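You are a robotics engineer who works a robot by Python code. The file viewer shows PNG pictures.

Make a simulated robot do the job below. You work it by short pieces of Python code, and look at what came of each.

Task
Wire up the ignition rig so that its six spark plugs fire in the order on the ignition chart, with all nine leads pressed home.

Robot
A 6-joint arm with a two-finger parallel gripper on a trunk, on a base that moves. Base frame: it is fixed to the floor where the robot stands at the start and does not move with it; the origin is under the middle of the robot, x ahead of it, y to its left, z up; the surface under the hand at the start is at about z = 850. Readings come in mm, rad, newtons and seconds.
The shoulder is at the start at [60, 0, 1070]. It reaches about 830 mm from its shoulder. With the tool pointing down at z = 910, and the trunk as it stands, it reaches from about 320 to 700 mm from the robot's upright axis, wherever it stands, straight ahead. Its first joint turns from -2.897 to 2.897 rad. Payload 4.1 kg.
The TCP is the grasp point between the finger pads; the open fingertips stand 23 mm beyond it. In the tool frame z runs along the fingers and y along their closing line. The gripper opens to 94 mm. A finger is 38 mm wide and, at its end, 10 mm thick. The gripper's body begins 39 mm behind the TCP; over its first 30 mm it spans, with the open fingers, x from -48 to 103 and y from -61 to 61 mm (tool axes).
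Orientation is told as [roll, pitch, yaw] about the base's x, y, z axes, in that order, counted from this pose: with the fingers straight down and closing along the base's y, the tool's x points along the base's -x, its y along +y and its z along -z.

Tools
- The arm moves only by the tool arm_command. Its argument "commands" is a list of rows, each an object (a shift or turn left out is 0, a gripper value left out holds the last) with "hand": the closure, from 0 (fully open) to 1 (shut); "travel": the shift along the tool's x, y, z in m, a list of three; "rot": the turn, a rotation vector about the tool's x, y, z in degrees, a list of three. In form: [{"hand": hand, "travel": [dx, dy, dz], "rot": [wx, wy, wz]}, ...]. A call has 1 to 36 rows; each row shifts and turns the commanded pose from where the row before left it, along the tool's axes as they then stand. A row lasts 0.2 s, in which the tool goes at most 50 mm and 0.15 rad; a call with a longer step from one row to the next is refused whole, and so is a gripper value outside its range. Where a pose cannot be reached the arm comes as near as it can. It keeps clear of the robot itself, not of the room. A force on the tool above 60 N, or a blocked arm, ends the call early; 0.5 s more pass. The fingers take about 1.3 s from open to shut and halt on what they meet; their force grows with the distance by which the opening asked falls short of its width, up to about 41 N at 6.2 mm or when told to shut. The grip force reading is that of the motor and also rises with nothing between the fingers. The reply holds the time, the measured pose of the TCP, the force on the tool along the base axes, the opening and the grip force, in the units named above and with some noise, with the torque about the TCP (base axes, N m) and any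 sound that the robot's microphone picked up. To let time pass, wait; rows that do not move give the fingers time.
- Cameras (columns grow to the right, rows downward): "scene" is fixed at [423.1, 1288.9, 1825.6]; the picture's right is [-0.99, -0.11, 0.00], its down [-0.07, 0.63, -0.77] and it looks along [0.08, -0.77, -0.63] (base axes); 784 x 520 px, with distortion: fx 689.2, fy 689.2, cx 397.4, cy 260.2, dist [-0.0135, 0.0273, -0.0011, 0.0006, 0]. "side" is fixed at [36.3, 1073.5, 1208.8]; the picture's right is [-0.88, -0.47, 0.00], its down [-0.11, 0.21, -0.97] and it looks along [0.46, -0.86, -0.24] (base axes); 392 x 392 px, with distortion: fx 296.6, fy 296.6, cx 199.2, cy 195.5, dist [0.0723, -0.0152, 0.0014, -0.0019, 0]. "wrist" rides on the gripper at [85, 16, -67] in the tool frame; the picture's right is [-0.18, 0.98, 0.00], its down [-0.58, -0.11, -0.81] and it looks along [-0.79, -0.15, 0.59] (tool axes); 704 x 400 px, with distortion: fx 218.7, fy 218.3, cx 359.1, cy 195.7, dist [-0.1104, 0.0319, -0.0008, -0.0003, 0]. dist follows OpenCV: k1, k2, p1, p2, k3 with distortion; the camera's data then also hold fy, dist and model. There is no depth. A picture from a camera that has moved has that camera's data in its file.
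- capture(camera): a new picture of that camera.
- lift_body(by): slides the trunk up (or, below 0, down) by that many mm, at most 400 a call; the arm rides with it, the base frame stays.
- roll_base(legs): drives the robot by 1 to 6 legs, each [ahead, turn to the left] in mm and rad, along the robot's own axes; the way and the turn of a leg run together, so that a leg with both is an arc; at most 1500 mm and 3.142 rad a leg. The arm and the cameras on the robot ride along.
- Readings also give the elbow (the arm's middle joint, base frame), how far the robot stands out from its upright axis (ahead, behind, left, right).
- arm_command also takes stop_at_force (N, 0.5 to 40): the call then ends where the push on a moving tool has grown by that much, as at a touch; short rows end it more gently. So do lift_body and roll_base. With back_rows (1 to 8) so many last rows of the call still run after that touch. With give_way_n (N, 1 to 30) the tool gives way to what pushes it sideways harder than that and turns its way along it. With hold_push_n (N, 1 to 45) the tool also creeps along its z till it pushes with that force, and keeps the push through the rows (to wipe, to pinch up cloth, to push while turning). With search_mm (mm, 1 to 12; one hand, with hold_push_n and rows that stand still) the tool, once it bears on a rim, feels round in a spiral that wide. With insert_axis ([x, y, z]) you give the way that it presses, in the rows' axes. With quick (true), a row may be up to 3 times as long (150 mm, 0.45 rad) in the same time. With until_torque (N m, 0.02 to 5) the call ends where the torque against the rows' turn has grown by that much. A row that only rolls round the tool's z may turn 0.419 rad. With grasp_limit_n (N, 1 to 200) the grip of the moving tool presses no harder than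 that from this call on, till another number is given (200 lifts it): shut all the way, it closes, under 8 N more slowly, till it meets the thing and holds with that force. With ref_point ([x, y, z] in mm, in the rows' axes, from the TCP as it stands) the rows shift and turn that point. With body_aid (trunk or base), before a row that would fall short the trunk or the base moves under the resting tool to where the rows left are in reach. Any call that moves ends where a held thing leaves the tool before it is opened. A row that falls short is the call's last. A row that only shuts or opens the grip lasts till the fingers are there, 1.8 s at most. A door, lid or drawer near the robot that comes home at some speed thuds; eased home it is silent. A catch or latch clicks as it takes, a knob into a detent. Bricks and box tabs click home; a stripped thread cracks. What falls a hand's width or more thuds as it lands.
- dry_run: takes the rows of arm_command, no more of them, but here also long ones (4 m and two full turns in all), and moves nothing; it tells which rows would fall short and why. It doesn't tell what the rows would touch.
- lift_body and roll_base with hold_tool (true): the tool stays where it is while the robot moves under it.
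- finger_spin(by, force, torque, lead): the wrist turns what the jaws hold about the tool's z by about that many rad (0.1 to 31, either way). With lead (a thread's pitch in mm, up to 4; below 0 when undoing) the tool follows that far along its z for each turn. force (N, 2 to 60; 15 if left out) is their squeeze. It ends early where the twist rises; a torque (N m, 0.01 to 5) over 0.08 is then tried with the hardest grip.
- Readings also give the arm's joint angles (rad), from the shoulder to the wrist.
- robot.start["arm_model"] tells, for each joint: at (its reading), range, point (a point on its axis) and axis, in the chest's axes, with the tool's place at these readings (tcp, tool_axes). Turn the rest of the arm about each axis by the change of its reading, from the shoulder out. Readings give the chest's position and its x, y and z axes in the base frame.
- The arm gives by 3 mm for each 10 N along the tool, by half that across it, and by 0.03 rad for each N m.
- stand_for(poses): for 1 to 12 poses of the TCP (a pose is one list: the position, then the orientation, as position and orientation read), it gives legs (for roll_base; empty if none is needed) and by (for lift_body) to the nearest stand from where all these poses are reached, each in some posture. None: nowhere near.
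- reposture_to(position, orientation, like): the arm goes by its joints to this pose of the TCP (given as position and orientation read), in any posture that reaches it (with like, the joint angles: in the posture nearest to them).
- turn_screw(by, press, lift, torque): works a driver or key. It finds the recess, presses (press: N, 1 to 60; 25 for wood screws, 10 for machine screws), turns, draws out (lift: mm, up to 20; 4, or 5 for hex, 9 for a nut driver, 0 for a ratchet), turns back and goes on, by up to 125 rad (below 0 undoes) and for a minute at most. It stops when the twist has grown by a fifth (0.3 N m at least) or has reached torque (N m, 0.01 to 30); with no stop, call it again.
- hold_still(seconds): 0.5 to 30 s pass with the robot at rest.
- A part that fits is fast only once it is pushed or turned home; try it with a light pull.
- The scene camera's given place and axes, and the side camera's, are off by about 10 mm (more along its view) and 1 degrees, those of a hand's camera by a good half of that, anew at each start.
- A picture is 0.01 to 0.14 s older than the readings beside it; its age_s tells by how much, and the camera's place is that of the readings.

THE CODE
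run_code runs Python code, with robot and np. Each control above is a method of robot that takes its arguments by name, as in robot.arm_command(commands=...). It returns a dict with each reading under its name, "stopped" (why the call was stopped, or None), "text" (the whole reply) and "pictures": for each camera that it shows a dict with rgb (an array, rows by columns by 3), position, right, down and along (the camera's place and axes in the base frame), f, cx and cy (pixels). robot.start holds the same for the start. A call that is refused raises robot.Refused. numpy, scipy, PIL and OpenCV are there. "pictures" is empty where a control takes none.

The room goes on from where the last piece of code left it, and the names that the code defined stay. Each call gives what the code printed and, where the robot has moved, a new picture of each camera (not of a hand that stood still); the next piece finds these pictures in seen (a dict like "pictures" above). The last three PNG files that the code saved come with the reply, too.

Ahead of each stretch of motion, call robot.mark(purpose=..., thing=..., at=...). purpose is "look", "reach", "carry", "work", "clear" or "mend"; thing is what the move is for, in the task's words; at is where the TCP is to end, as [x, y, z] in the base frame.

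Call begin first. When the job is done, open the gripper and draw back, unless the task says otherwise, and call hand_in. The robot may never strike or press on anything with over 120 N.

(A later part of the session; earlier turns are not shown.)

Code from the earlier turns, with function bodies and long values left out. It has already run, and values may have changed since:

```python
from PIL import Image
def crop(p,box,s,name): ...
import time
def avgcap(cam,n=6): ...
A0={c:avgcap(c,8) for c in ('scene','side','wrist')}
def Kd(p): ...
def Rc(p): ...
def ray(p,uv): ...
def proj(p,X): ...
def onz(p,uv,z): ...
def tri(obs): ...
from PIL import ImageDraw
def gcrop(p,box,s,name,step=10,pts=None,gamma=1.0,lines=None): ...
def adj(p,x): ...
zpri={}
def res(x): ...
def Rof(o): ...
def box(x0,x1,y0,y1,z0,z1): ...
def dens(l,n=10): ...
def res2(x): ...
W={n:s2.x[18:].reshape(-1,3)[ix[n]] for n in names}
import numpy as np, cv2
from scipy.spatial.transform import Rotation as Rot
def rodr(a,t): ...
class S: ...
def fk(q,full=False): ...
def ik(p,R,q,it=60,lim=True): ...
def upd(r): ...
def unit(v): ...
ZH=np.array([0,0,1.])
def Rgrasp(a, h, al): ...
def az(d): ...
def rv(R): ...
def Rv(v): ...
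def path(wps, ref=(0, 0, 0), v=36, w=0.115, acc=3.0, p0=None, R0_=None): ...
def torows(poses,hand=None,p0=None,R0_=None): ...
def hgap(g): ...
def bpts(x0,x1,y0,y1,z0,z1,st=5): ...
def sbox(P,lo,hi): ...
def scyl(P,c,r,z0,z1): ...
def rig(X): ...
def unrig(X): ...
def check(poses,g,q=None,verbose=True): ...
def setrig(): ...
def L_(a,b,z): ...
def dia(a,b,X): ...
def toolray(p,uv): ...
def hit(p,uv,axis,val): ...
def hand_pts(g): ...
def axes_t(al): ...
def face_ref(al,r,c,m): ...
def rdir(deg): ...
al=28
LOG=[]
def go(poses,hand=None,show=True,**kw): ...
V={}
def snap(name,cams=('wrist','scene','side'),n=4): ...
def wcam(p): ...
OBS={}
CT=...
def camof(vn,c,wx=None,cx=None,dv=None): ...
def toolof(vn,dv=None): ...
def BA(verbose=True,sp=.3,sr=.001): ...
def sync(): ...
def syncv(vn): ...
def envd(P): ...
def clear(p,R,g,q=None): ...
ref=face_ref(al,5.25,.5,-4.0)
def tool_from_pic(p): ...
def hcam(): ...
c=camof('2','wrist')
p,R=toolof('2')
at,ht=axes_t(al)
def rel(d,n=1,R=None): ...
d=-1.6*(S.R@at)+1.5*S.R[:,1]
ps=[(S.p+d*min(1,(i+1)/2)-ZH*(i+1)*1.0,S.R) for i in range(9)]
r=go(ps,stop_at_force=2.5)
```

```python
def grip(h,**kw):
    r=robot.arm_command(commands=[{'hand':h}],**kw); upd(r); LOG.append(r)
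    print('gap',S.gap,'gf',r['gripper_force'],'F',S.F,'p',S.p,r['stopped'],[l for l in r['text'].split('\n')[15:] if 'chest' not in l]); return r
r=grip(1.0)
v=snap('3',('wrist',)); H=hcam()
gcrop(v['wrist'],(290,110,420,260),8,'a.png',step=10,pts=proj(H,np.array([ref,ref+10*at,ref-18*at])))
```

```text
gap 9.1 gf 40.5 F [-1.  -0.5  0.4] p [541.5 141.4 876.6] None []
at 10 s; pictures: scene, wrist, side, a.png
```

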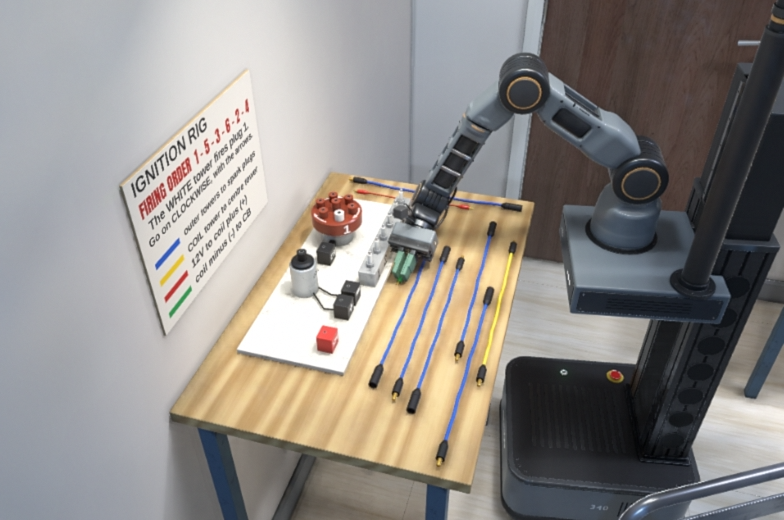

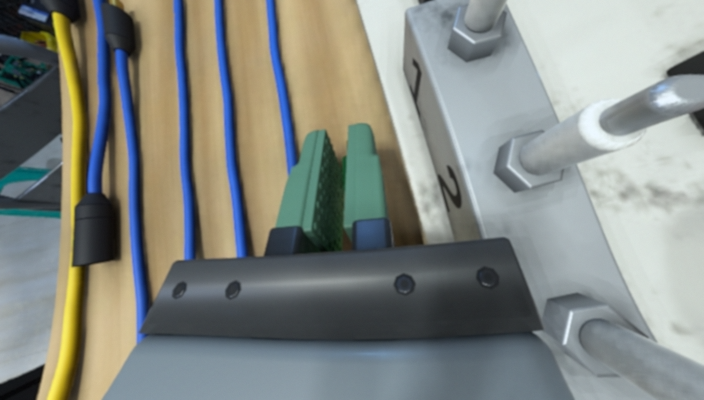

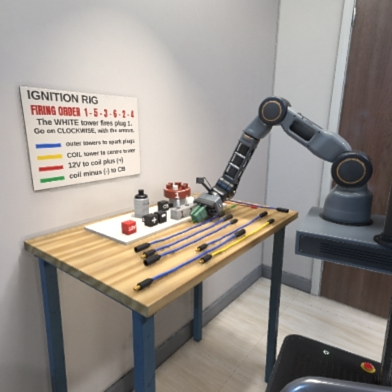

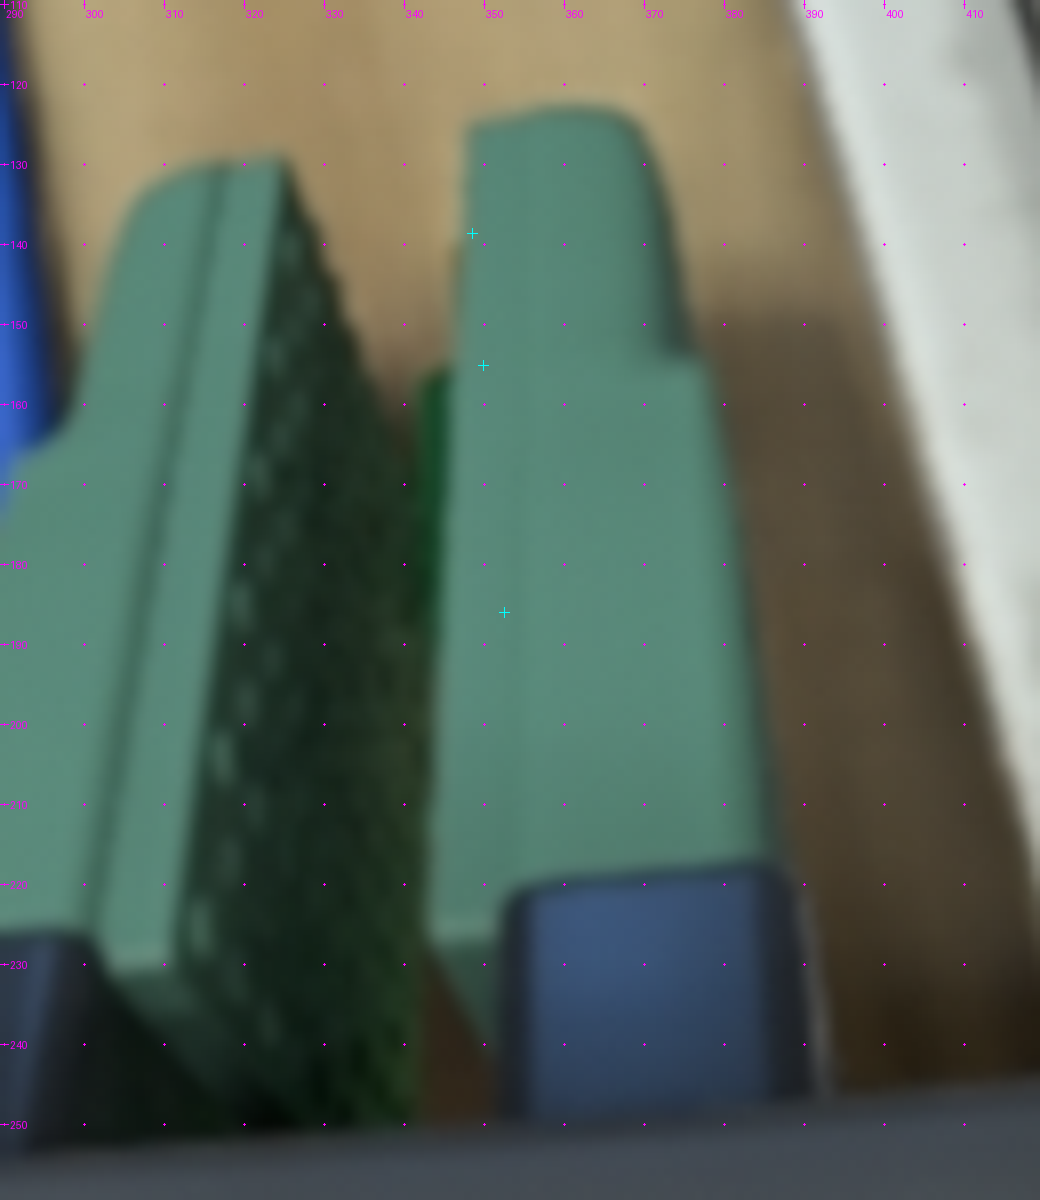

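```python
sync(); S.zt=850.5
def refpos(): return S.cmdp+S.cmdR@ref
Ri=Rgrasp(-ZH,rdir(0),al)
f0=refpos()
def slerp(Ra,Rb,t): return Ra@Rv(t*rv(Ra.T@Rb))
wps=[(f0+[0,0,45]-6*S.u,S.R),(unrig([-205,170,990]),slerp(S.R,Ri,.4)),(unrig([-220,222,1080]),Ri)]
ps=path(wps,ref,v=30,w=.125); check(ps,9)
robot.mark(purpose='carry',thing='green lead',at=(W['CB']-Ri@ref).tolist())
r=go(ps)
v=snap('4',('scene','side'))
gcrop(v['scene'],(320,130,500,340),5,'a.png',step=0); gcrop(v['side'],(130,110,270,260),7,'b.png',step=0)
```

```text
rows 23 ikerr 0.0 max dq 0.13 qmin [-0.7   0.35  1.59 -0.47  0.78  0.51] qmax [0.02 0.84 1.92 1.59 1.01 1.11] end [-0.7   0.35  1.6  -0.47  0.91  1.09] {'finger': (3.2, 'table', 0), 'body': (4.3, 'rail', 0), 'cam': (58.7, 'p2', 0), 'arm': (22.9, 'p5', 0)}
t 15.2 p [ 499.9  287.2 1106.6] err [-0.43  0.28  1.37] [0.24 0.23 0.01] F [ 0.4 -0.4 -0.7] M [0.03, 0.03, 0.01] gap 9.1 gf 40.9 q [-0.7   0.35  1.59 -0.46  0.93  1.09] cz 1070.9 | None ["joints allow a turn about the tool's z of: [1.92, -4.014]"]
at 16 s; pictures: scene, wrist, side, a.png, b.png
```

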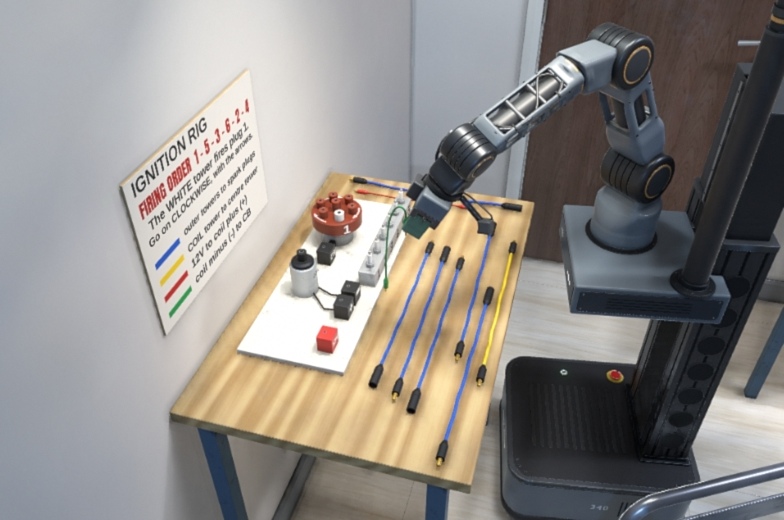

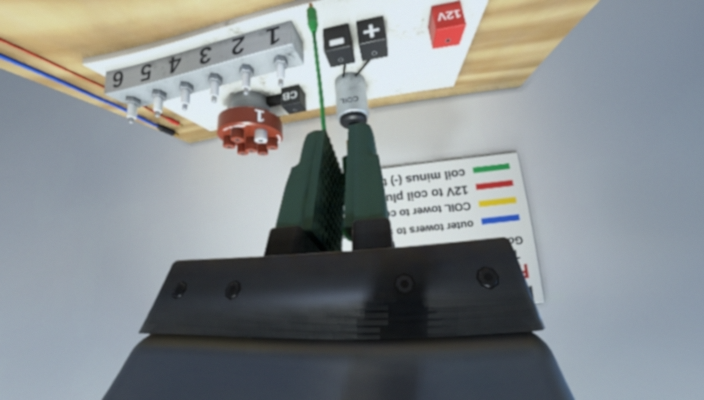

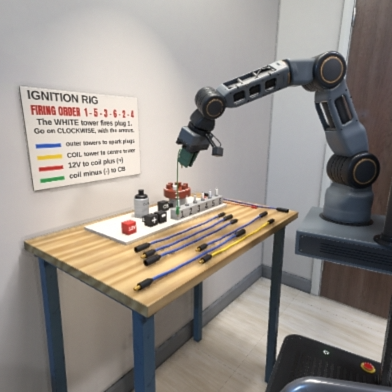

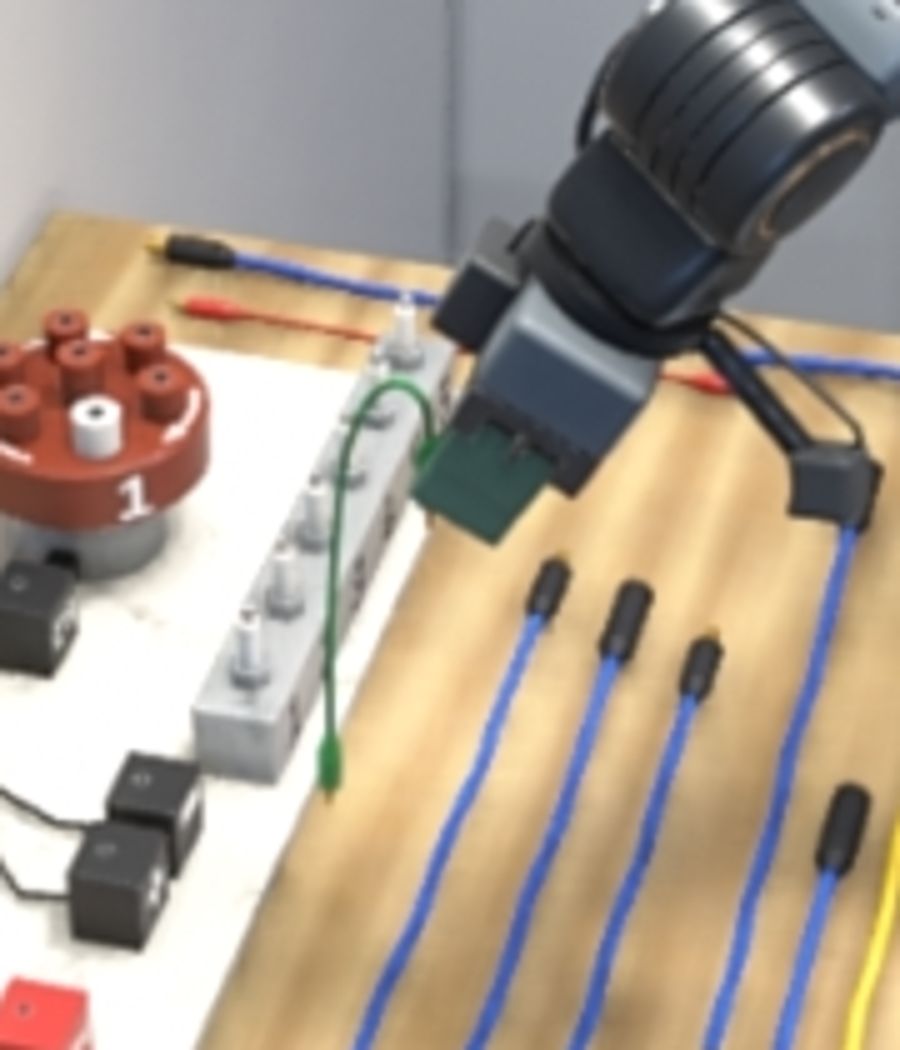

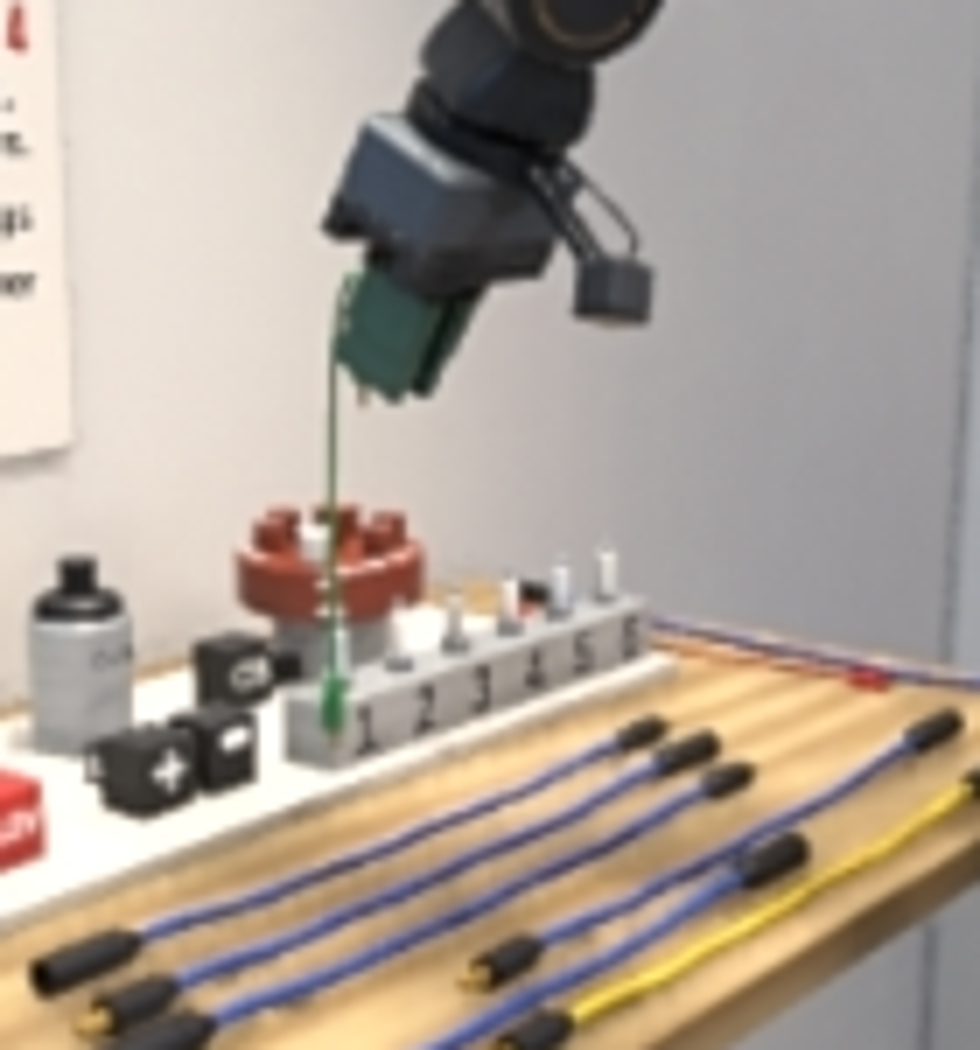

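```python
v=snap('4'); sc=camof('4','scene'); sd=camof('4','side'); wc=camof('4','wrist')
def px(box,s,x,y): return (box[0]+x/s-.5,box[1]+y/s-.5)
bs=(320,130); bd=(130,110)
X,e=tri([(sc,px(bs,5,329,765)),(sd,px(bd,7,333,705)),(wc,(312,18))]); print('free plug',rig(X),e)
X,e=tri([(sc,px(bs,5,430,526)),(sd,px(bd,7,363,405))]); print('held pin tip',rig(X),e,rig(S.p+S.R@(ref+10*at)))
X,e=tri([(sc,px(bs,5,392,383)),(sd,px(bd,7,355,273))]); print('apex',rig(X),e)
pts=proj(wc,np.array([W[k] for k in ['12V','plus','minus','CB','coil','T1','T2','T3','T4','T5','T6','TC','p1','p2','p3','p4','p5','p6']]))
gcrop(wc,(90,0,310,170),6,'a.png',step=20,pts=pts); gcrop(wc,(290,0,490,140),6,'b.png',step=20,pts=pts)
```

```text
free plug [-168.94  185.49  913.64] [array([-0.4, -0.2]), array([0.3, 0. ]), array([ 0.6, -0.5])]
held pin tip [-220.51  223.37 1071.83] [array([-0.1,  0.1]), array([ 0.1, -0. ])] [-220.63  222.33 1071.27]
apex [-204.48  212.67 1126.87] [array([ 0.7, -0.7]), array([-0.5,  0.3])]
at 16 s; pictures: a.png, b.png
```

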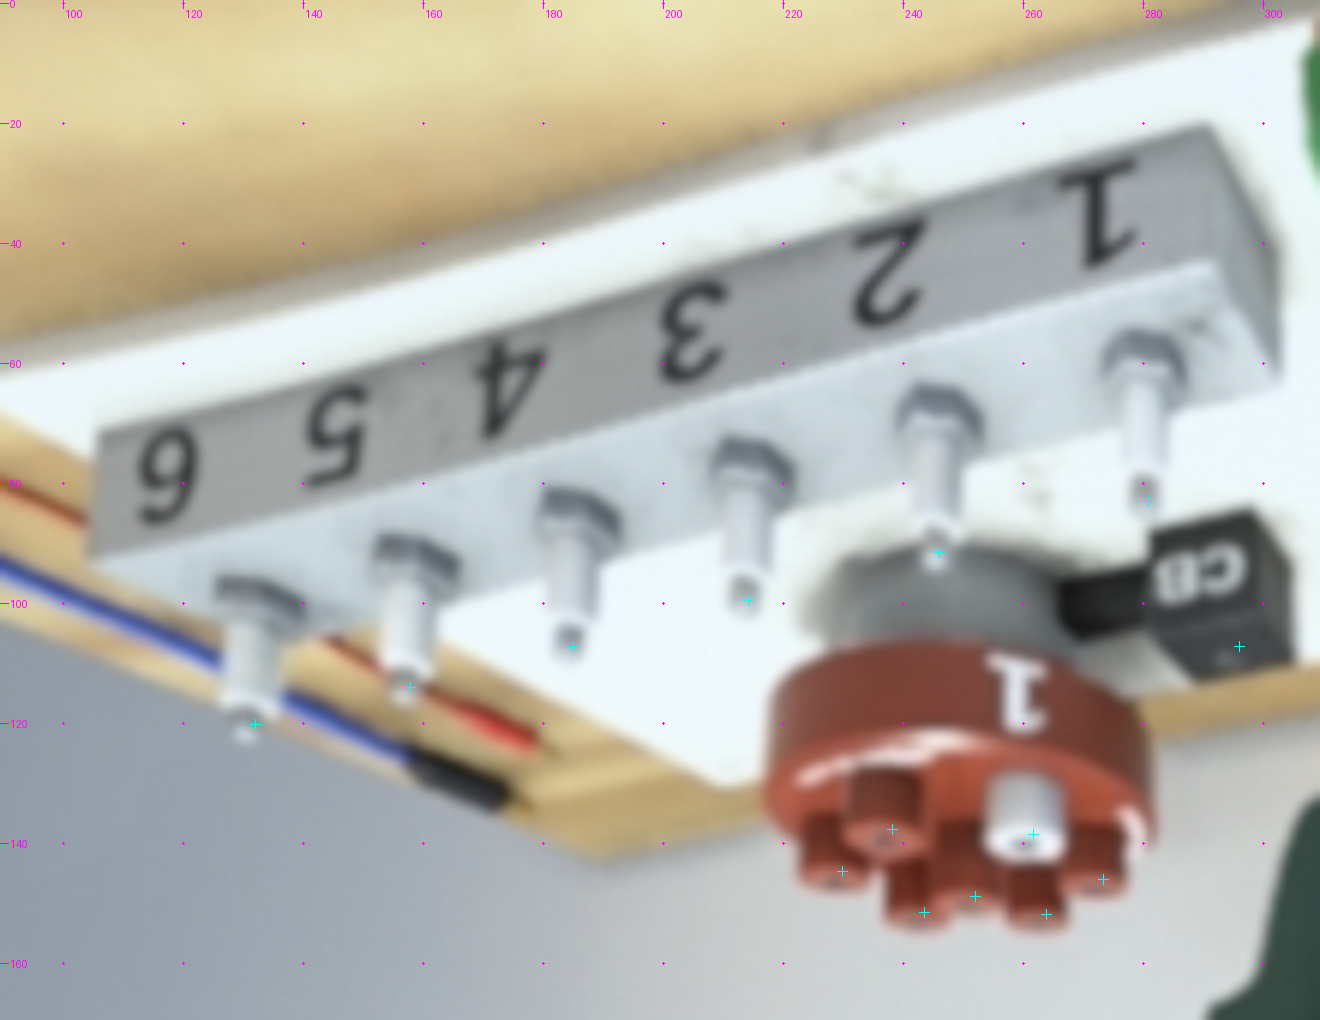

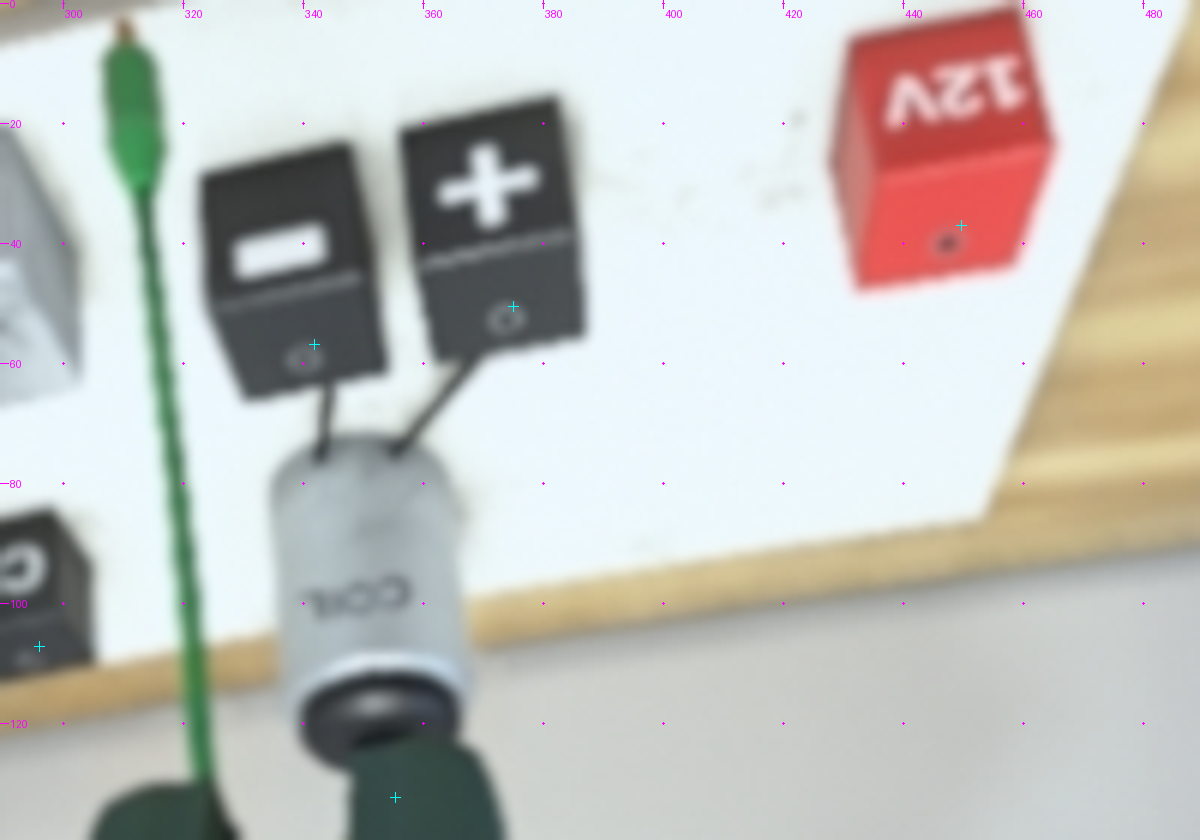

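```python
OBS[('4','wrist')]={'12V':(447.2,39.8),'plus':(373.9,52.4),'minus':(340.2,59),'CB':(294.2,109.3),'T1':(260.2,140),'T6':(236.8,139.3),'T5':(228.3,146.2),'T4':(242.3,152.8,1),'T3':(262.3,153,1),'T2':(272,147.3,1),'TC':(250.5,150.3,1),
 'p1':(280.2,85.2,1),'p2':(245.3,93),'p3':(213.7,100.8,1),'p4':(184.3,108.3,1),'p5':(156.8,115.7),'p6':(130.3,122.3),'rb_np':(291.3,20),'rt_np':(291.7,42.7),'rt_fp':(303.2,63),'mb_nm':(322.7,28.5),'mt_nm':(324,51),'mt_fm':(330.3,66.7),'b_pf':(453.5,86),
 'CBb_np':(298.3,84.2),'CBb_nm':(281,88.3),'CBt_fp':(305.5,109.7),'B6pinn':(157.5,125.7,1),'Rf':(171.5,120.8,1)}
BA(sp=1.2,sr=.002)
for n in ['CB','minus','plus','12V','p1','p6','b_pn','TC','T1','T3','coil','rt_np','B6pinn','Rf']: print(n,W[n],rig(W[n]))
print(toolof('4')[0]-V['4']['p'],tool_from_pic(V['4']['wrist'])[0]-V['4']['p'])
import mujoco; print(mujoco.__version__)
```

```text
cost 76.8 n 618 wx [ 5.52 -1.74 11.22 -0.18  0.06  0.13] cam in tool [ 75.9   20.76 -58.67]
('0', 'scene') {'CBt_np': [-1.5, 0.1]}
('0', 'side') {}
('0', 'wrist') {'rt_np': [-1.3, 0.5]}
('1', 'wrist') {'CBt_nm': [-0.4, -2.1], 'CB': [0.5, 1.1], 'n2d': [0.0, 1.2], 'Gface': [-3.8, 1.6]}
('2', 'wrist') {'p2': [-1.7, 0.4], 'B4pinn': [-1.5, 0.7], 'B5capn': [-1.5, 0.9], 'Ypn': [-2.1, 0.4]}
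('4', 'wrist') {'Rf': [1.1, 0.1]}
F ('0', 'wrist') [[-0.0, -0.2], [1.2, 1.4], [-0.7, -0.2], [-1.2, -1.1]]
F ('0', 'scene') [[0.3, -0.3], [0.1, -0.4], [0.2, -0.1]]
F ('0', 'side') [[0.6, -0.1], [0.5, -0.3], [-0.2, -0.1]]
F ('1', 'wrist') [[0.9, -0.5], [1.6, 1.8], [-0.8, -0.2]]
F ('1', 'scene') [[-0.5, -0.6], [-0.5, -0.7], [0.2, -0.2]]
{'0': [1.39, -0.29, -0.56, 0.0, -0.0, -0.07], '1': [-0.6, -1.06, 0.22, -0.05, 0.18, 0.02], '2': [-0.03, 0.58, 0.28, 0.01, -0.03, -0.01], '4': [-0.92, 0.83, -0.26, 0.07, 0.06, 0.11]}
CB [718.17 115.37 898.42] [  0.06  89.46 898.42]
minus [644.39 238.09 898.4 ] [-93.14 198.16 898.4 ]
plus [652.03 282.4  898.41] [-93.   243.12 898.41]
12V [667.38 375.6  898.42] [-93.4  337.57 898.42]
p1 [608.34 168.68 938.91] [-117.11  123.7   938.91]
p6 [567.14 -74.99 939.01] [-117.11 -123.42  939.01]
b_pn [621.91 438.89 861.45] [-148.78  392.4   861.45]
TC [703.19  27.18 963.61] [  0.     0.   963.61]
T1 [690.03  62.52 956.82] [-18.87  32.66 956.82]
T3 [740.38  20.93 956.81] [ 37.71   0.04 956.81]
coil [741.11 216.27 962.81] [  5.86 192.76 962.81]
rt_np [595.14 195.76 897.81] [-134.65  148.21  897.81]
B6pinn [ 670.36 -217.98  859.93] [   8.5  -247.2   859.93]
Rf [ 677.64 -177.9   856.3 ] [   9.   -206.46  856.3 ]
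[ 0.37 -0.22 -0.37] [ 1.25 -1.26  0.05]
3.10.0
at 16 s; pictures: none, as the robot has not moved
```

```python
simlib=r'''
import mujoco
def q4(R): q=Rot.from_matrix(R).as_quat(); return np.r_[q[3],q[:3]]
def frame(a,h=ZH): # x = a
    a=unit(a); h=np.array(h,float)
    if abs(a@unit(h))>.99: h=np.array([1.,0,0])
    z=unit(h-a*(a@h)); return np.c_[a,np.cross(z,a),z]
CONN={'ban':(5,28,10,2),'pin':(7.8,38,12,3.7),'cap':(8.7,53,0,0)}
class Sim:
    # my own rough rod model, in rig axes. leads: name->dict(P=polyline from neck A to neck B, ends=(kind,kind), r, lb (bending length mm), mp (connector mass in mm of cable))
    def __init__(s,leads,mu=.6,seg=18,fl=0.):
        s.L=leads; w={k:rig(v) for k,v in W.items()}; g=[]; f=lambda x:' '.join('%.5f'%(t/1000) for t in x)
        def B(lo,hi): lo=np.array(lo,float);hi=np.array(hi,float); g.append(f'<geom type="box" pos="{f((lo+hi)/2)}" size="{f((hi-lo)/2)}" contype="1" conaffinity="0"/>')
        def C(c,r,z0,z1): g.append(f'<geom type="cylinder" pos="{f([c[0],c[1],(z0+z1)/2])}" size="{f([r,(z1-z0)/2])}" contype="1" conaffinity="0"/>')
        B((-421,-289,820),(130,555,851)); B((-149,-163,840),(70,392,861)); B((-135,-148,850),(-99,148,898)); B((135,-400,800),(170,600,1400))
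        for i in range(1,7): C(w['p%d'%i],5,890,930); C(w['p%d'%i],3,890,939); C(w['p%d'%i],9,890,905)
        for k in ['T1','T2','T3','T4','T5','T6','TC','coil']: C(w[k],11,900,w[k][2])
        C(w['TC'],57,900,940); C(w['TC'],38,850,900); C(w['coil'],27,850,943)
        for k in ['12V','plus','minus','CB']: c=w[k]; B((c[0]-18.5,c[1]-17.5,850),(c[0]+11.5,c[1]+17.5,c[2]))
        def hb(lo,hi,n=''): lo=np.array(lo,float);hi=np.array(hi,float); return f'<geom {n} type="box" pos="{f((lo+hi)/2)}" size="{f((hi-lo)/2)}" contype="2" conaffinity="0"/>'
        hand='<body name="hand" mocap="true" pos="-1 0 2">'+hb((-19,5,-39),(19,17,23),'name="f0"')+hb((-19,-17,-39),(19,-5,23),'name="f1"')+hb((-27,-45,-90),(27,45,-39))+hb((-48,-17,-80),(-27,17,-45))+\
          f'<geom type="capsule" fromto="{f([0,0,-120,0,0,-180])}" size=".042" contype="2" conaffinity="0"/><geom type="sphere" pos="{f([96,18,-77])}" size=".015" contype="2" conaffinity="0"/><geom type="capsule" fromto="{f([30,5,-100,90,17,-80])}" size=".004" contype="2" conaffinity="0"/></body>'
        bodies=''; eq=''; ex=''
        for n,l in leads.items():
            P=np.array(l['P'],float); d=np.r_[0,np.cumsum(np.linalg.norm(np.diff(P,axis=0),axis=1))]; Lc=l.get('L',d[-1]); N=int(round(Lc/seg)); h=Lc/N; l['N']=N; l['h']=h
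            l['Q']=np.c_[[np.interp(np.linspace(0,d[-1],N+1),d,P[:,i]) for i in range(3)]].T
            rho=l.get('rho',.06); EI=rho*9.81*(l['lb']/1000)**3; k=EI/(h/1000); jt=f'<joint type="ball" stiffness="{k}" damping="{k*.08}" armature="2e-7" frictionloss="{fl*k}"/>'
            def con(kind,sg,nm):
                r,ln,pl,pr=CONN[kind]; m=rho*l['mp']/1000*(1.5 if kind=='cap' else 1)
                return f'<geom name="{nm}" type="capsule" fromto="{f([sg*(r+4),0,0,sg*(ln-r+2),0,0])}" size="{r/1000}" mass="{m}" contype="4" conaffinity="5"/>'+(f'<geom name="{nm}p" type="capsule" fromto="{f([sg*ln,0,0,sg*(ln+pl-pr),0,0])}" size="{pr/1000}" mass="1e-5" contype="4" conaffinity="5"/>' if pl else '')
            b=f'<body name="{n}A"><freejoint/>'+con(l['ends'][0],-1,n+'Ag')
            for i in range(N): b+=f'<body name="{n}_{i}" pos="{f([h if i else 0,0,0])}">'+(jt if i else jt.replace(f'stiffness="{k}"',f'stiffness="{2*k}"'))+f'<geom type="capsule" fromto="{f([0,0,0,h,0,0])}" size="{l["r"]/1000}" mass="{rho*h/1000}" contype="4" conaffinity="7"/>'
            b+=f'<body name="{n}B" pos="{f([h,0,0])}">'+jt.replace(f'stiffness="{k}"',f'stiffness="{2*k}"')+con(l['ends'][1],1,n+'Bg')+'</body>'*(N+2)
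            bodies+=b+f'<body name="{n}Am" mocap="true"/><body name="{n}Bm" mocap="true"/>'
            eq+=''.join(f'<weld name="{n}{e}" body1="{n}{e}m" body2="{n}{e}" relpose="0 0 0 1 0 0 0" active="false" solref=".004 1" solimp=".99 .999 .001" torquescale=".05"/>' for e in 'AB')
        xml=f'<mujoco><option timestep=".002" integrator="implicitfast" cone="pyramidal" jacobian="sparse" viscosity=".02"/><default><geom friction="{mu} .001 .0001" solref=".005 1"/></default><worldbody>{"".join(g)}{hand}{bodies}</worldbody><equality>{eq}</equality></mujoco>'
        s.m=m=mujoco.MjModel.from_xml_string(xml); s.d=d=mujoco.MjData(m); s.held=None
        for n,l in leads.items():
            Q=l['Q']; T=[unit(t) for t in np.diff(Q,axis=0)]; T=[-unit(l['aA']) if 'aA' in l else T[0]]+T+[unit(l['aB']) if 'aB' in l else T[-1]]
            R=frame(T[0]); a=m.jnt_qposadr[m.body(n+'A').jntadr[0]]; d.qpos[a:a+7]=np.r_[Q[0]/1000,q4(R)]; a+=7
            for t in T[1:]:
                tl=R.T@t; c=np.cross([1,0,0],tl); an=np.arctan2(np.linalg.norm(c),tl[0]); Rl=Rv(c/(np.linalg.norm(c)+1e-12)*an); d.qpos[a:a+4]=q4(Rl); a+=4; R=R@Rl
        mujoco.mj_forward(m,d)
    def pose(s,e): b=s.d.body(e); return b.xpos*1000,b.xmat.reshape(3,3).copy()
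    def end(s,e): p,R=s.pose(e); return p,R[:,0]*(-1 if e[-1]=='A' else 1)
    def setm(s,n,p,R): i=s.m.body(n).mocapid[0]; s.d.mocap_pos[i]=np.array(p)/1000; s.d.mocap_quat[i]=q4(R)
    def fix(s,e,on=True):
        s.setm(e+'m',*s.pose(e)); s.d.eq_active[s.m.equality(e).id]=on
        for gname in (e+'g',e+'gp'):
            i=mujoco.mj_name2id(s.m,mujoco.mjtObj.mjOBJ_GEOM,gname)
            if i>=0: s.m.geom_conaffinity[i]=4 if on else 5
    def hand(s,p,R,g=None): # base axes
        s.hp,s.hR=rig(p),S.Rr.T@R; s.setm('hand',s.hp,s.hR)
        if g is not None: s.m.geom('f0').pos[1]=(g/2+6)/1000; s.m.geom('f1').pos[1]=-(g/2+6)/1000
    def grab(s,e,neck=None,a=None): # neck, a in the tool frame
        s.fix(e); p,R=s.pose(e); Rl=s.hR.T@R; pl=s.hR.T@(p-s.hp)
        if neck is not None:
            cur=Rl[:,0]*(-1 if e[-1]=='A' else 1); Rl=Rot.align_vectors([a],[cur])[0].as_matrix()@Rl; pl=np.array(neck)
        s.held=(e,pl,Rl)
    def step(s,t): mujoco.mj_step(s.m,s.d,int(t/.002))
    def run(s,poses,dt=.2,sub=20,rec=None):
        for p,R in poses:
            p0,R0=s.hp,s.hR; p1,R1=rig(p),S.Rr.T@R; w=rv(R0.T@R1)
            for i in range(sub):
                t=(i+1)/sub; s.hp=p0+(p1-p0)*t; s.hR=R0@Rv(w*t); s.setm('hand',s.hp,s.hR)
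                if s.held: e,pl,Rl=s.held; s.setm(e+'m',s.hp+s.hR@pl,s.hR@Rl)
                s.step(dt/sub)
            if rec is not None: rec.append(s.shot())
    def line(s,n):
        l=s.L[n]; P=[s.d.body(f'{n}_{i}').xpos*1000 for i in range(l['N'])]+[s.d.body(n+'B').xpos*1000]; o=[]
        for e,k in zip('AB',l['ends']): p,a=s.end(n+e); o.append(np.array([p,p+a*CONN[k][1]]))
        return np.array(P),o
    def shot(s): return {n:s.line(n) for n in s.L},(s.hp.copy(),s.hR.copy()) if hasattr(s,'hp') else None
    def save(s): 
        import copy; return copy.copy(s.d),s.m.geom_conaffinity.copy(),s.held,s.hp.copy(),s.hR.copy()
    def load(s,st):
        import copy; s.d=copy.copy(st[0]); s.m.geom_conaffinity[:]=st[1]; s.held,s.hp,s.hR=st[2:]
COL={'G':(0,160,0),'R':(220,0,0),'Y':(200,170,0)}
BCOL=[(0,0,255),(0,150,255),(130,0,255),(0,190,190),(255,0,200),(90,90,160)]
def draw(shot,sc=.62):
    # top view (u up, v left) and side view (u right, z up)
    Wd,Ht=int(860*sc),int(570*sc); im=Image.new('RGB',(Wd+int(570*sc),Ht),'white'); d=ImageDraw.Draw(im); w={k:rig(v) for k,v in W.items()}
    T=lambda p:((560-p[1])*sc,(140-p[0])*sc); Sd=lambda p:(Wd+(p[0]+425)*sc,(1380-p[2])*sc)
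    def B(lo,hi):
        for F in(T,Sd): a,b=F(lo),F(hi); d.rectangle([min(a[0],b[0]),min(a[1],b[1]),max(a[0],b[0]),max(a[1],b[1])],outline='gray')
    def C(c,r,z0,z1):
        a=T(c); d.ellipse([a[0]-r*sc,a[1]-r*sc,a[0]+r*sc,a[1]+r*sc],outline='gray'); a,b=Sd((c[0]-r,0,z1)),Sd((c[0]+r,0,z0)); d.rectangle([*a,*b],outline='gray')
    B((-421,-289,820),(130,555,851)); B((-149,-163,851),(70,392,861)); B((-135,-148,861),(-99,148,898))
    for i in range(1,7): C(w['p%d'%i],5,898,939)
    for k in ['T1','T2','T3','T4','T5','T6','TC','coil']: C(w[k],11,940,w[k][2])
    C(w['TC'],57,900,940); C(w['coil'],27,861,943)
    for k in ['12V','plus','minus','CB']: c=w[k]; B((c[0]-18.5,c[1]-17.5,861),(c[0]+11.5,c[1]+17.5,c[2]))
    if shot[1] is not None:
        for l in box(-19,19,-17,17,-39,23)+box(-27,27,-45,45,-90,-39)+box(85,107,7,29,-88,-66)+[np.array([[0,0,-90],[0,0,-177]])]:
            for F in (T,Sd): d.line([F(x) for x in l@shot[1][1].T+shot[1][0]],fill=(255,170,120))
    for n,(P,o) in shot[0].items():
        c=COL.get(n) or BCOL[int(n[1])-1]
        for F in (T,Sd):
            d.line([F(x) for x in P],fill=c,width=2)
            for l in o: d.line([F(x) for x in l],fill='black',width=5)
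    return im
def sheet(shots,name,cols=2,sc=.55):
    ims=[draw(s,sc) for s in shots]; w,h=ims[0].size; o=Image.new('RGB',(w*cols,h*-(-len(ims)//cols)),'white')
    for i,im in enumerate(ims): o.paste(im,(w*(i%cols),h*(i//cols)))
    o.save(name)
'''
exec(simlib)
psG=ps; pG0=np.array(LOG[-2]['position']); RG0=Rof(LOG[-2]['orientation']); refG=ref.copy(); atG=at.copy()
def simG(lb,mp,fl=0,mu=.6):
    sm=Sim({'G':dict(P=[(-178,80,855),(-179.5,-157,855)],ends=('ban','ban'),r=1.6,lb=lb,mp=mp,rho=.03)},seg=16,fl=fl,mu=mu)
    sm.hand(pG0,RG0,9); sm.grab('GA',refG-28*atG,atG); sm.run(psG); sm.step(1.0); return sm
t0=time.time()
for lb,mp,fl in [(45,100,0),(55,100,0),(65,100,0),(55,200,0),(55,100,.05)]:
    sm=simG(lb,mp,fl); P,o=sm.line('G'); print(lb,mp,fl,o[1].mean(0),P[np.argmax(P[:,2])],time.time()-t0)
sheet([sm.shot()],'a.png',1)
```

```text
45 100 0 [-201.6   197.19  877.42] [-211.27  209.58 1108.49] 2.6069371700286865
55 100 0 [-189.64  184.82  883.13] [-210.45  210.32 1109.69] 5.164004325866699
65 100 0 [-182.36  178.15  885.66] [-210.16  210.46 1108.68] 7.465231895446777
55 200 0 [-189.82  185.26  884.71] [-210.52  210.74 1111.79] 9.726891040802002
55 100 0.05 [-190.81  185.54  882.96] [-210.55  210.23 1109.67] 11.937793970108032
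at 16 s; pictures: a.png
```

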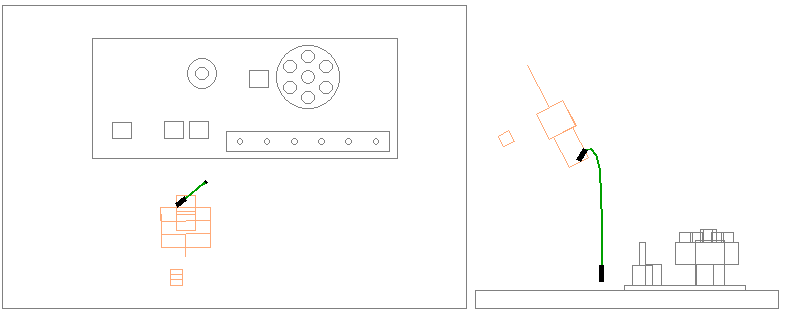

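```python
simlib=simlib.replace('solimp=".99 .999 .001" torquescale=".05"','solimp=".9999 .9999 .001" torquescale="1"')
exec(simlib)
for lb,mp,fl in [(55,100,0),(65,100,0),(75,100,0),(65,200,0),(65,50,0)]:
    sm=simG(lb,mp,fl); P,o=sm.line('G'); print(lb,mp,fl,o[1].mean(0),P[np.argmax(P[:,2])],sm.end('GA'))
sheet([sm.shot()],'a.png',1)
```

```text
55 100 0 [-187.72  190.71  902.33] [-213.22  215.17 1120.02] (array([-220.51,  222.38, 1108.  ]), array([-0.,  0., -1.]))
65 100 0 [-172.36  176.45  917.56] [-203.35  205.96 1123.44] (array([-220.51,  222.38, 1108.  ]), array([-0.,  0., -1.]))
75 100 0 [-159.04  164.25  934.15] [-205.12  207.83 1128.26] (array([-220.51,  222.38, 1108.  ]), array([-0.,  0., -1.]))
65 200 0 [-185.04  189.27  907.73] [-213.87  215.95 1120.81] (array([-220.51,  222.38, 1108.  ]), array([-0.,  0., -1.]))
65 50 0 [-166.47  170.27  924.37] [-204.13  206.58 1125.61] (array([-220.51,  222.38, 1108.  ]), array([-0.,  0., -1.]))
at 16 s; pictures: a.png
```

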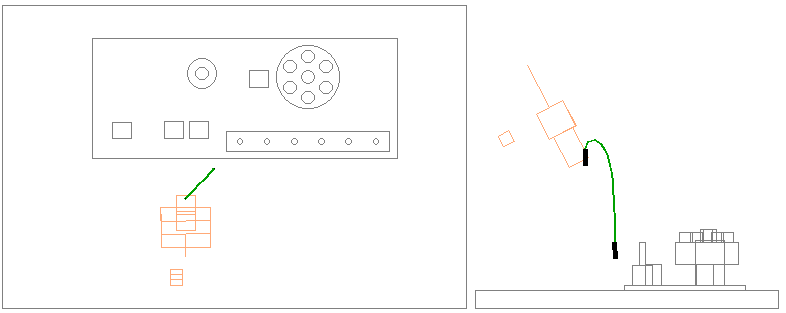

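```python
sm=simG(65,100); st0=sm.save(); sync()
def tilt(R,dirv,deg): return Rv(np.cross(ZH,unit(dirv))*np.radians(deg))@R   # lean the connector's top toward dirv
CBh=W['CB']+[0,0,17]
def tryp(wps,final=True,name=None,v=30):
    sm.load(st0); rec=[]; ps=path(wps,ref,v=v); sm.run(ps,rec=rec); sm.step(.5); a=sm.shot()
    sm.run([(W['CB']+[0,0,z]-Ri@ref,Ri) for z in (12,6,0)]); sm.held=None
    sm.hand(W['CB']-Ri@ref,Ri,22); sm.run([(W['CB']-Ri@ref+unit([-.3,0,1])*z,Ri) for z in (10,30,60,100)]); sm.step(1); sm.m.geom('f0').pos[1]=.011; sm.m.geom('f1').pos[1]=-.011
    print(len(ps),[x.round(1) for x in sm.end('GB')])
    if name: sheet([rec[len(rec)//4],rec[len(rec)//2],rec[3*len(rec)//4],a,sm.shot()],name)
    return ps
pa=tryp([(unrig([-205,190,1045]),tilt(Ri,S.v,18)),(unrig([-150,165,990]),tilt(Ri,rdir(70),15)),(unrig([-70,125,950]),tilt(Ri,rdir(60),6)),(CBh,Ri)],name='a.png')
pb=tryp([(unrig([-170,225,1050]),tilt(Ri,rdir(60),25)),(unrig([-120,175,990]),tilt(Ri,rdir(50),18)),(unrig([-55,125,950]),tilt(Ri,rdir(60),6)),(CBh,Ri)],name='b.png')
```

```text
16 [array([-112.1,  218.2,  866.7]), array([-1. , -0.1, -0. ])]
16 [array([-129.3,  236.3,  878.7]), array([-0.7,  0.5, -0.5])]
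at 16 s; pictures: a.png, b.png
```

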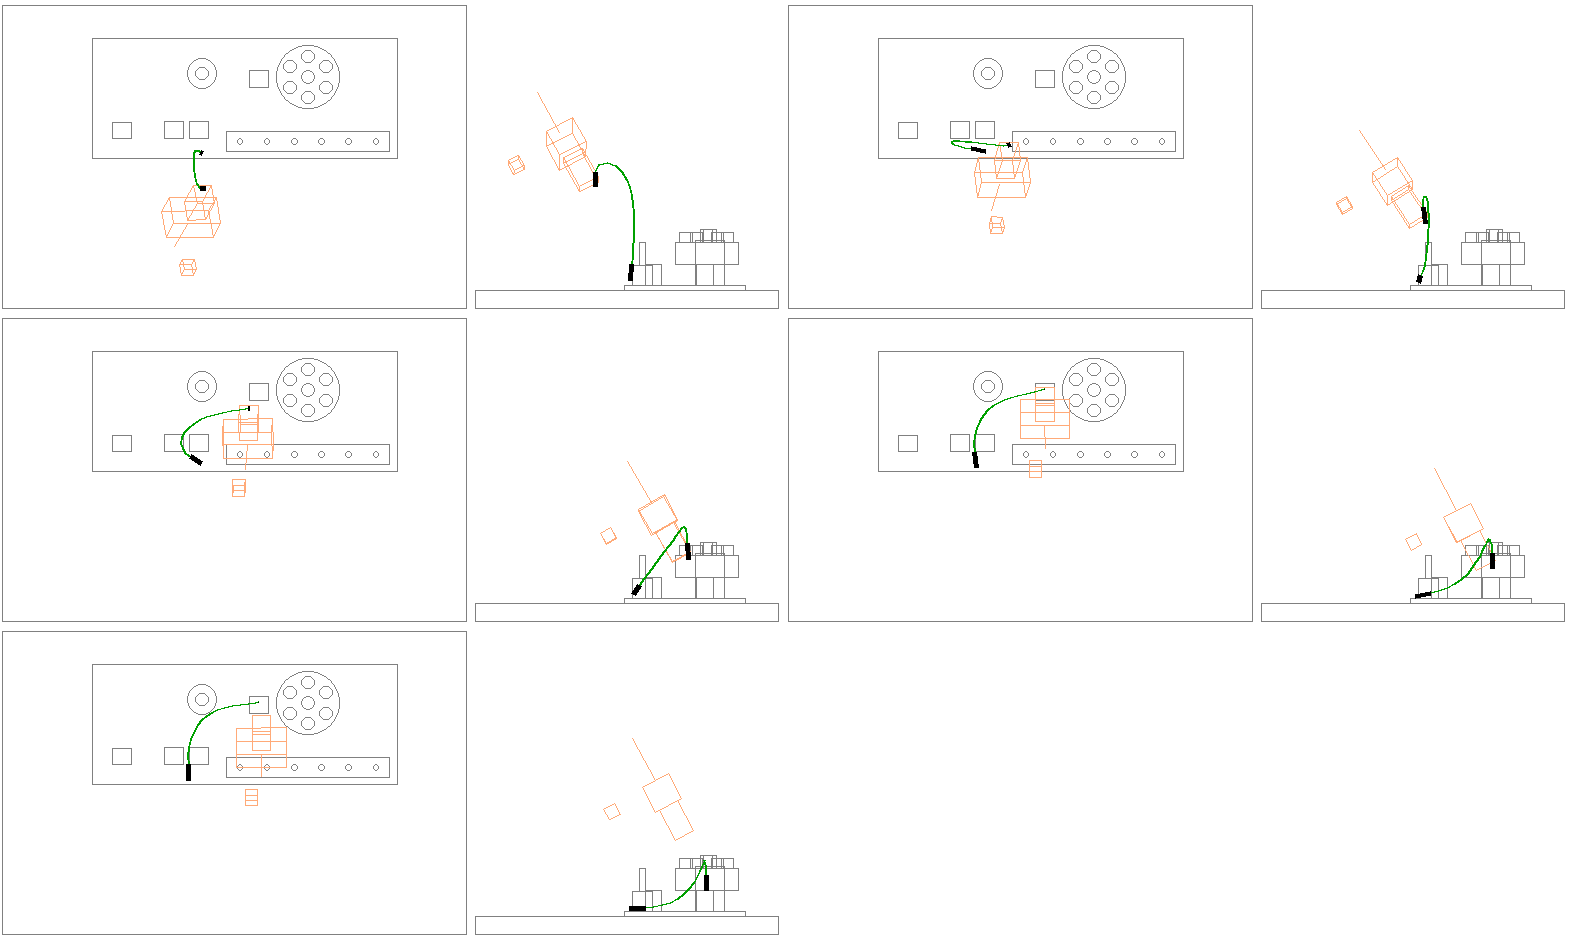

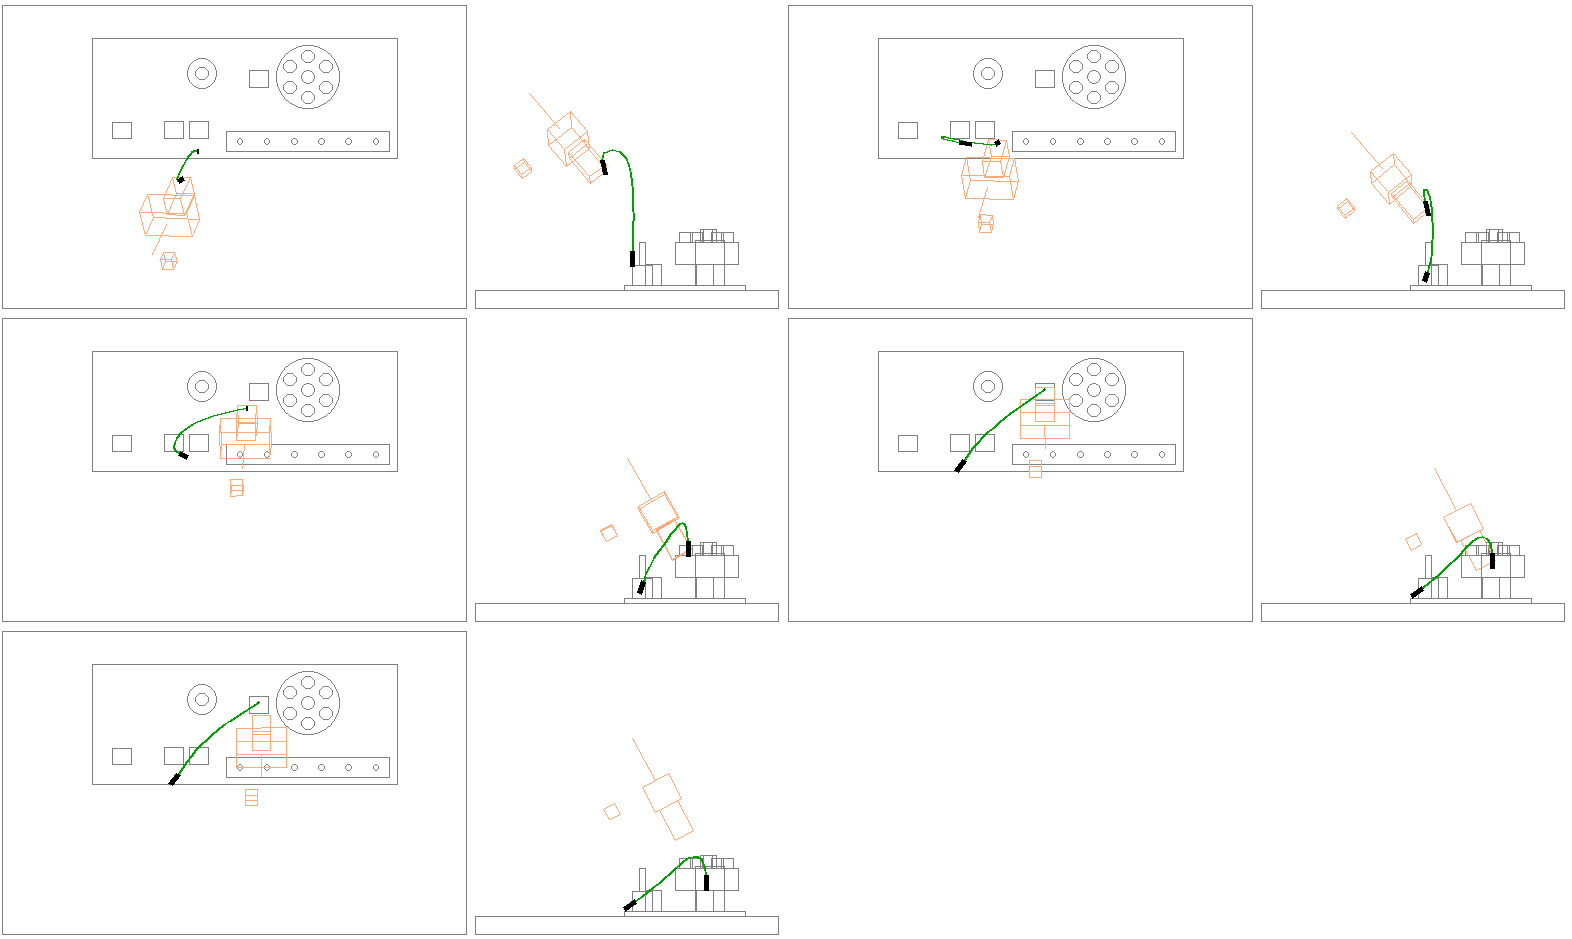

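```python
sims=[]
for lb,mp,mu,fl in [(65,100,.6,0),(62,60,1.0,0),(70,150,.35,.03)]:
    s_=simG(lb,mp,fl,mu); sims.append((s_,s_.save()))
def tryp(wps,name=None,v=30):
    ps=path(wps,ref,v=v); out=[]; shots=[]
    for sm,st0 in sims:
        sm.load(st0); sm.hand(S.cmdp,S.cmdR,9); sm.run(ps); sm.step(.5)
        sm.run([(W['CB']+[0,0,z]-Ri@ref,Ri) for z in (12,6,0)]); sm.held=None
        sm.hand(W['CB']-Ri@ref,Ri,22); sm.run([(W['CB']-Ri@ref+unit([-.3,0,1])*z,Ri) for z in (10,30,60,100)]); sm.step(.7)
        out.append(np.r_[sm.end('GB')].round(1).tolist()); shots.append(sm.shot())
    print(len(ps),out)
    if name: sheet(shots,name,3,.45)
    return ps
C={}
C['a']=[(unrig([-225,165,1040]),tilt(Ri,rdir(80),25)),(unrig([-150,130,1000]),tilt(Ri,rdir(60),20)),(unrig([-70,110,960]),tilt(Ri,rdir(50),10)),(CBh,Ri)]
C['b']=[(unrig([-190,150,1050]),tilt(Ri,rdir(50),30)),(unrig([-120,130,995]),tilt(Ri,rdir(40),25)),(unrig([-55,110,955]),tilt(Ri,rdir(40),12)),(CBh,Ri)]
C['c']=[(unrig([-200,120,1050]),tilt(Ri,rdir(70),25)),(unrig([-125,105,1000]),tilt(Ri,rdir(50),20)),(unrig([-55,95,965]),tilt(Ri,rdir(40),10)),(CBh,Ri)]
for k in C: print(k); tryp(C[k],k+'.png')
```

```text
a
17 [[-147.5, 197.8, 862.6, -0.8, 0.5, -0.3], [-148.0, 196.2, 862.6, -0.9, 0.4, -0.3], [-137.3, 230.6, 876.1, -0.8, 0.3, -0.6]]
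b
17 [[-148.3, 208.6, 862.6, -0.7, 0.7, -0.3], [-141.7, 223.9, 873.7, -0.7, 0.4, -0.6], [-148.8, 202.5, 862.6, -0.8, 0.5, -0.3]]
c
16 [[-147.7, 204.9, 862.6, -0.8, 0.6, -0.3], [-141.2, 146.7, 873.1, 0.1, 1.0, -0.3], [-150.3, 198.4, 862.3, -0.9, 0.4, -0.3]]
at 16 s; pictures: a.png, b.png, c.png
```

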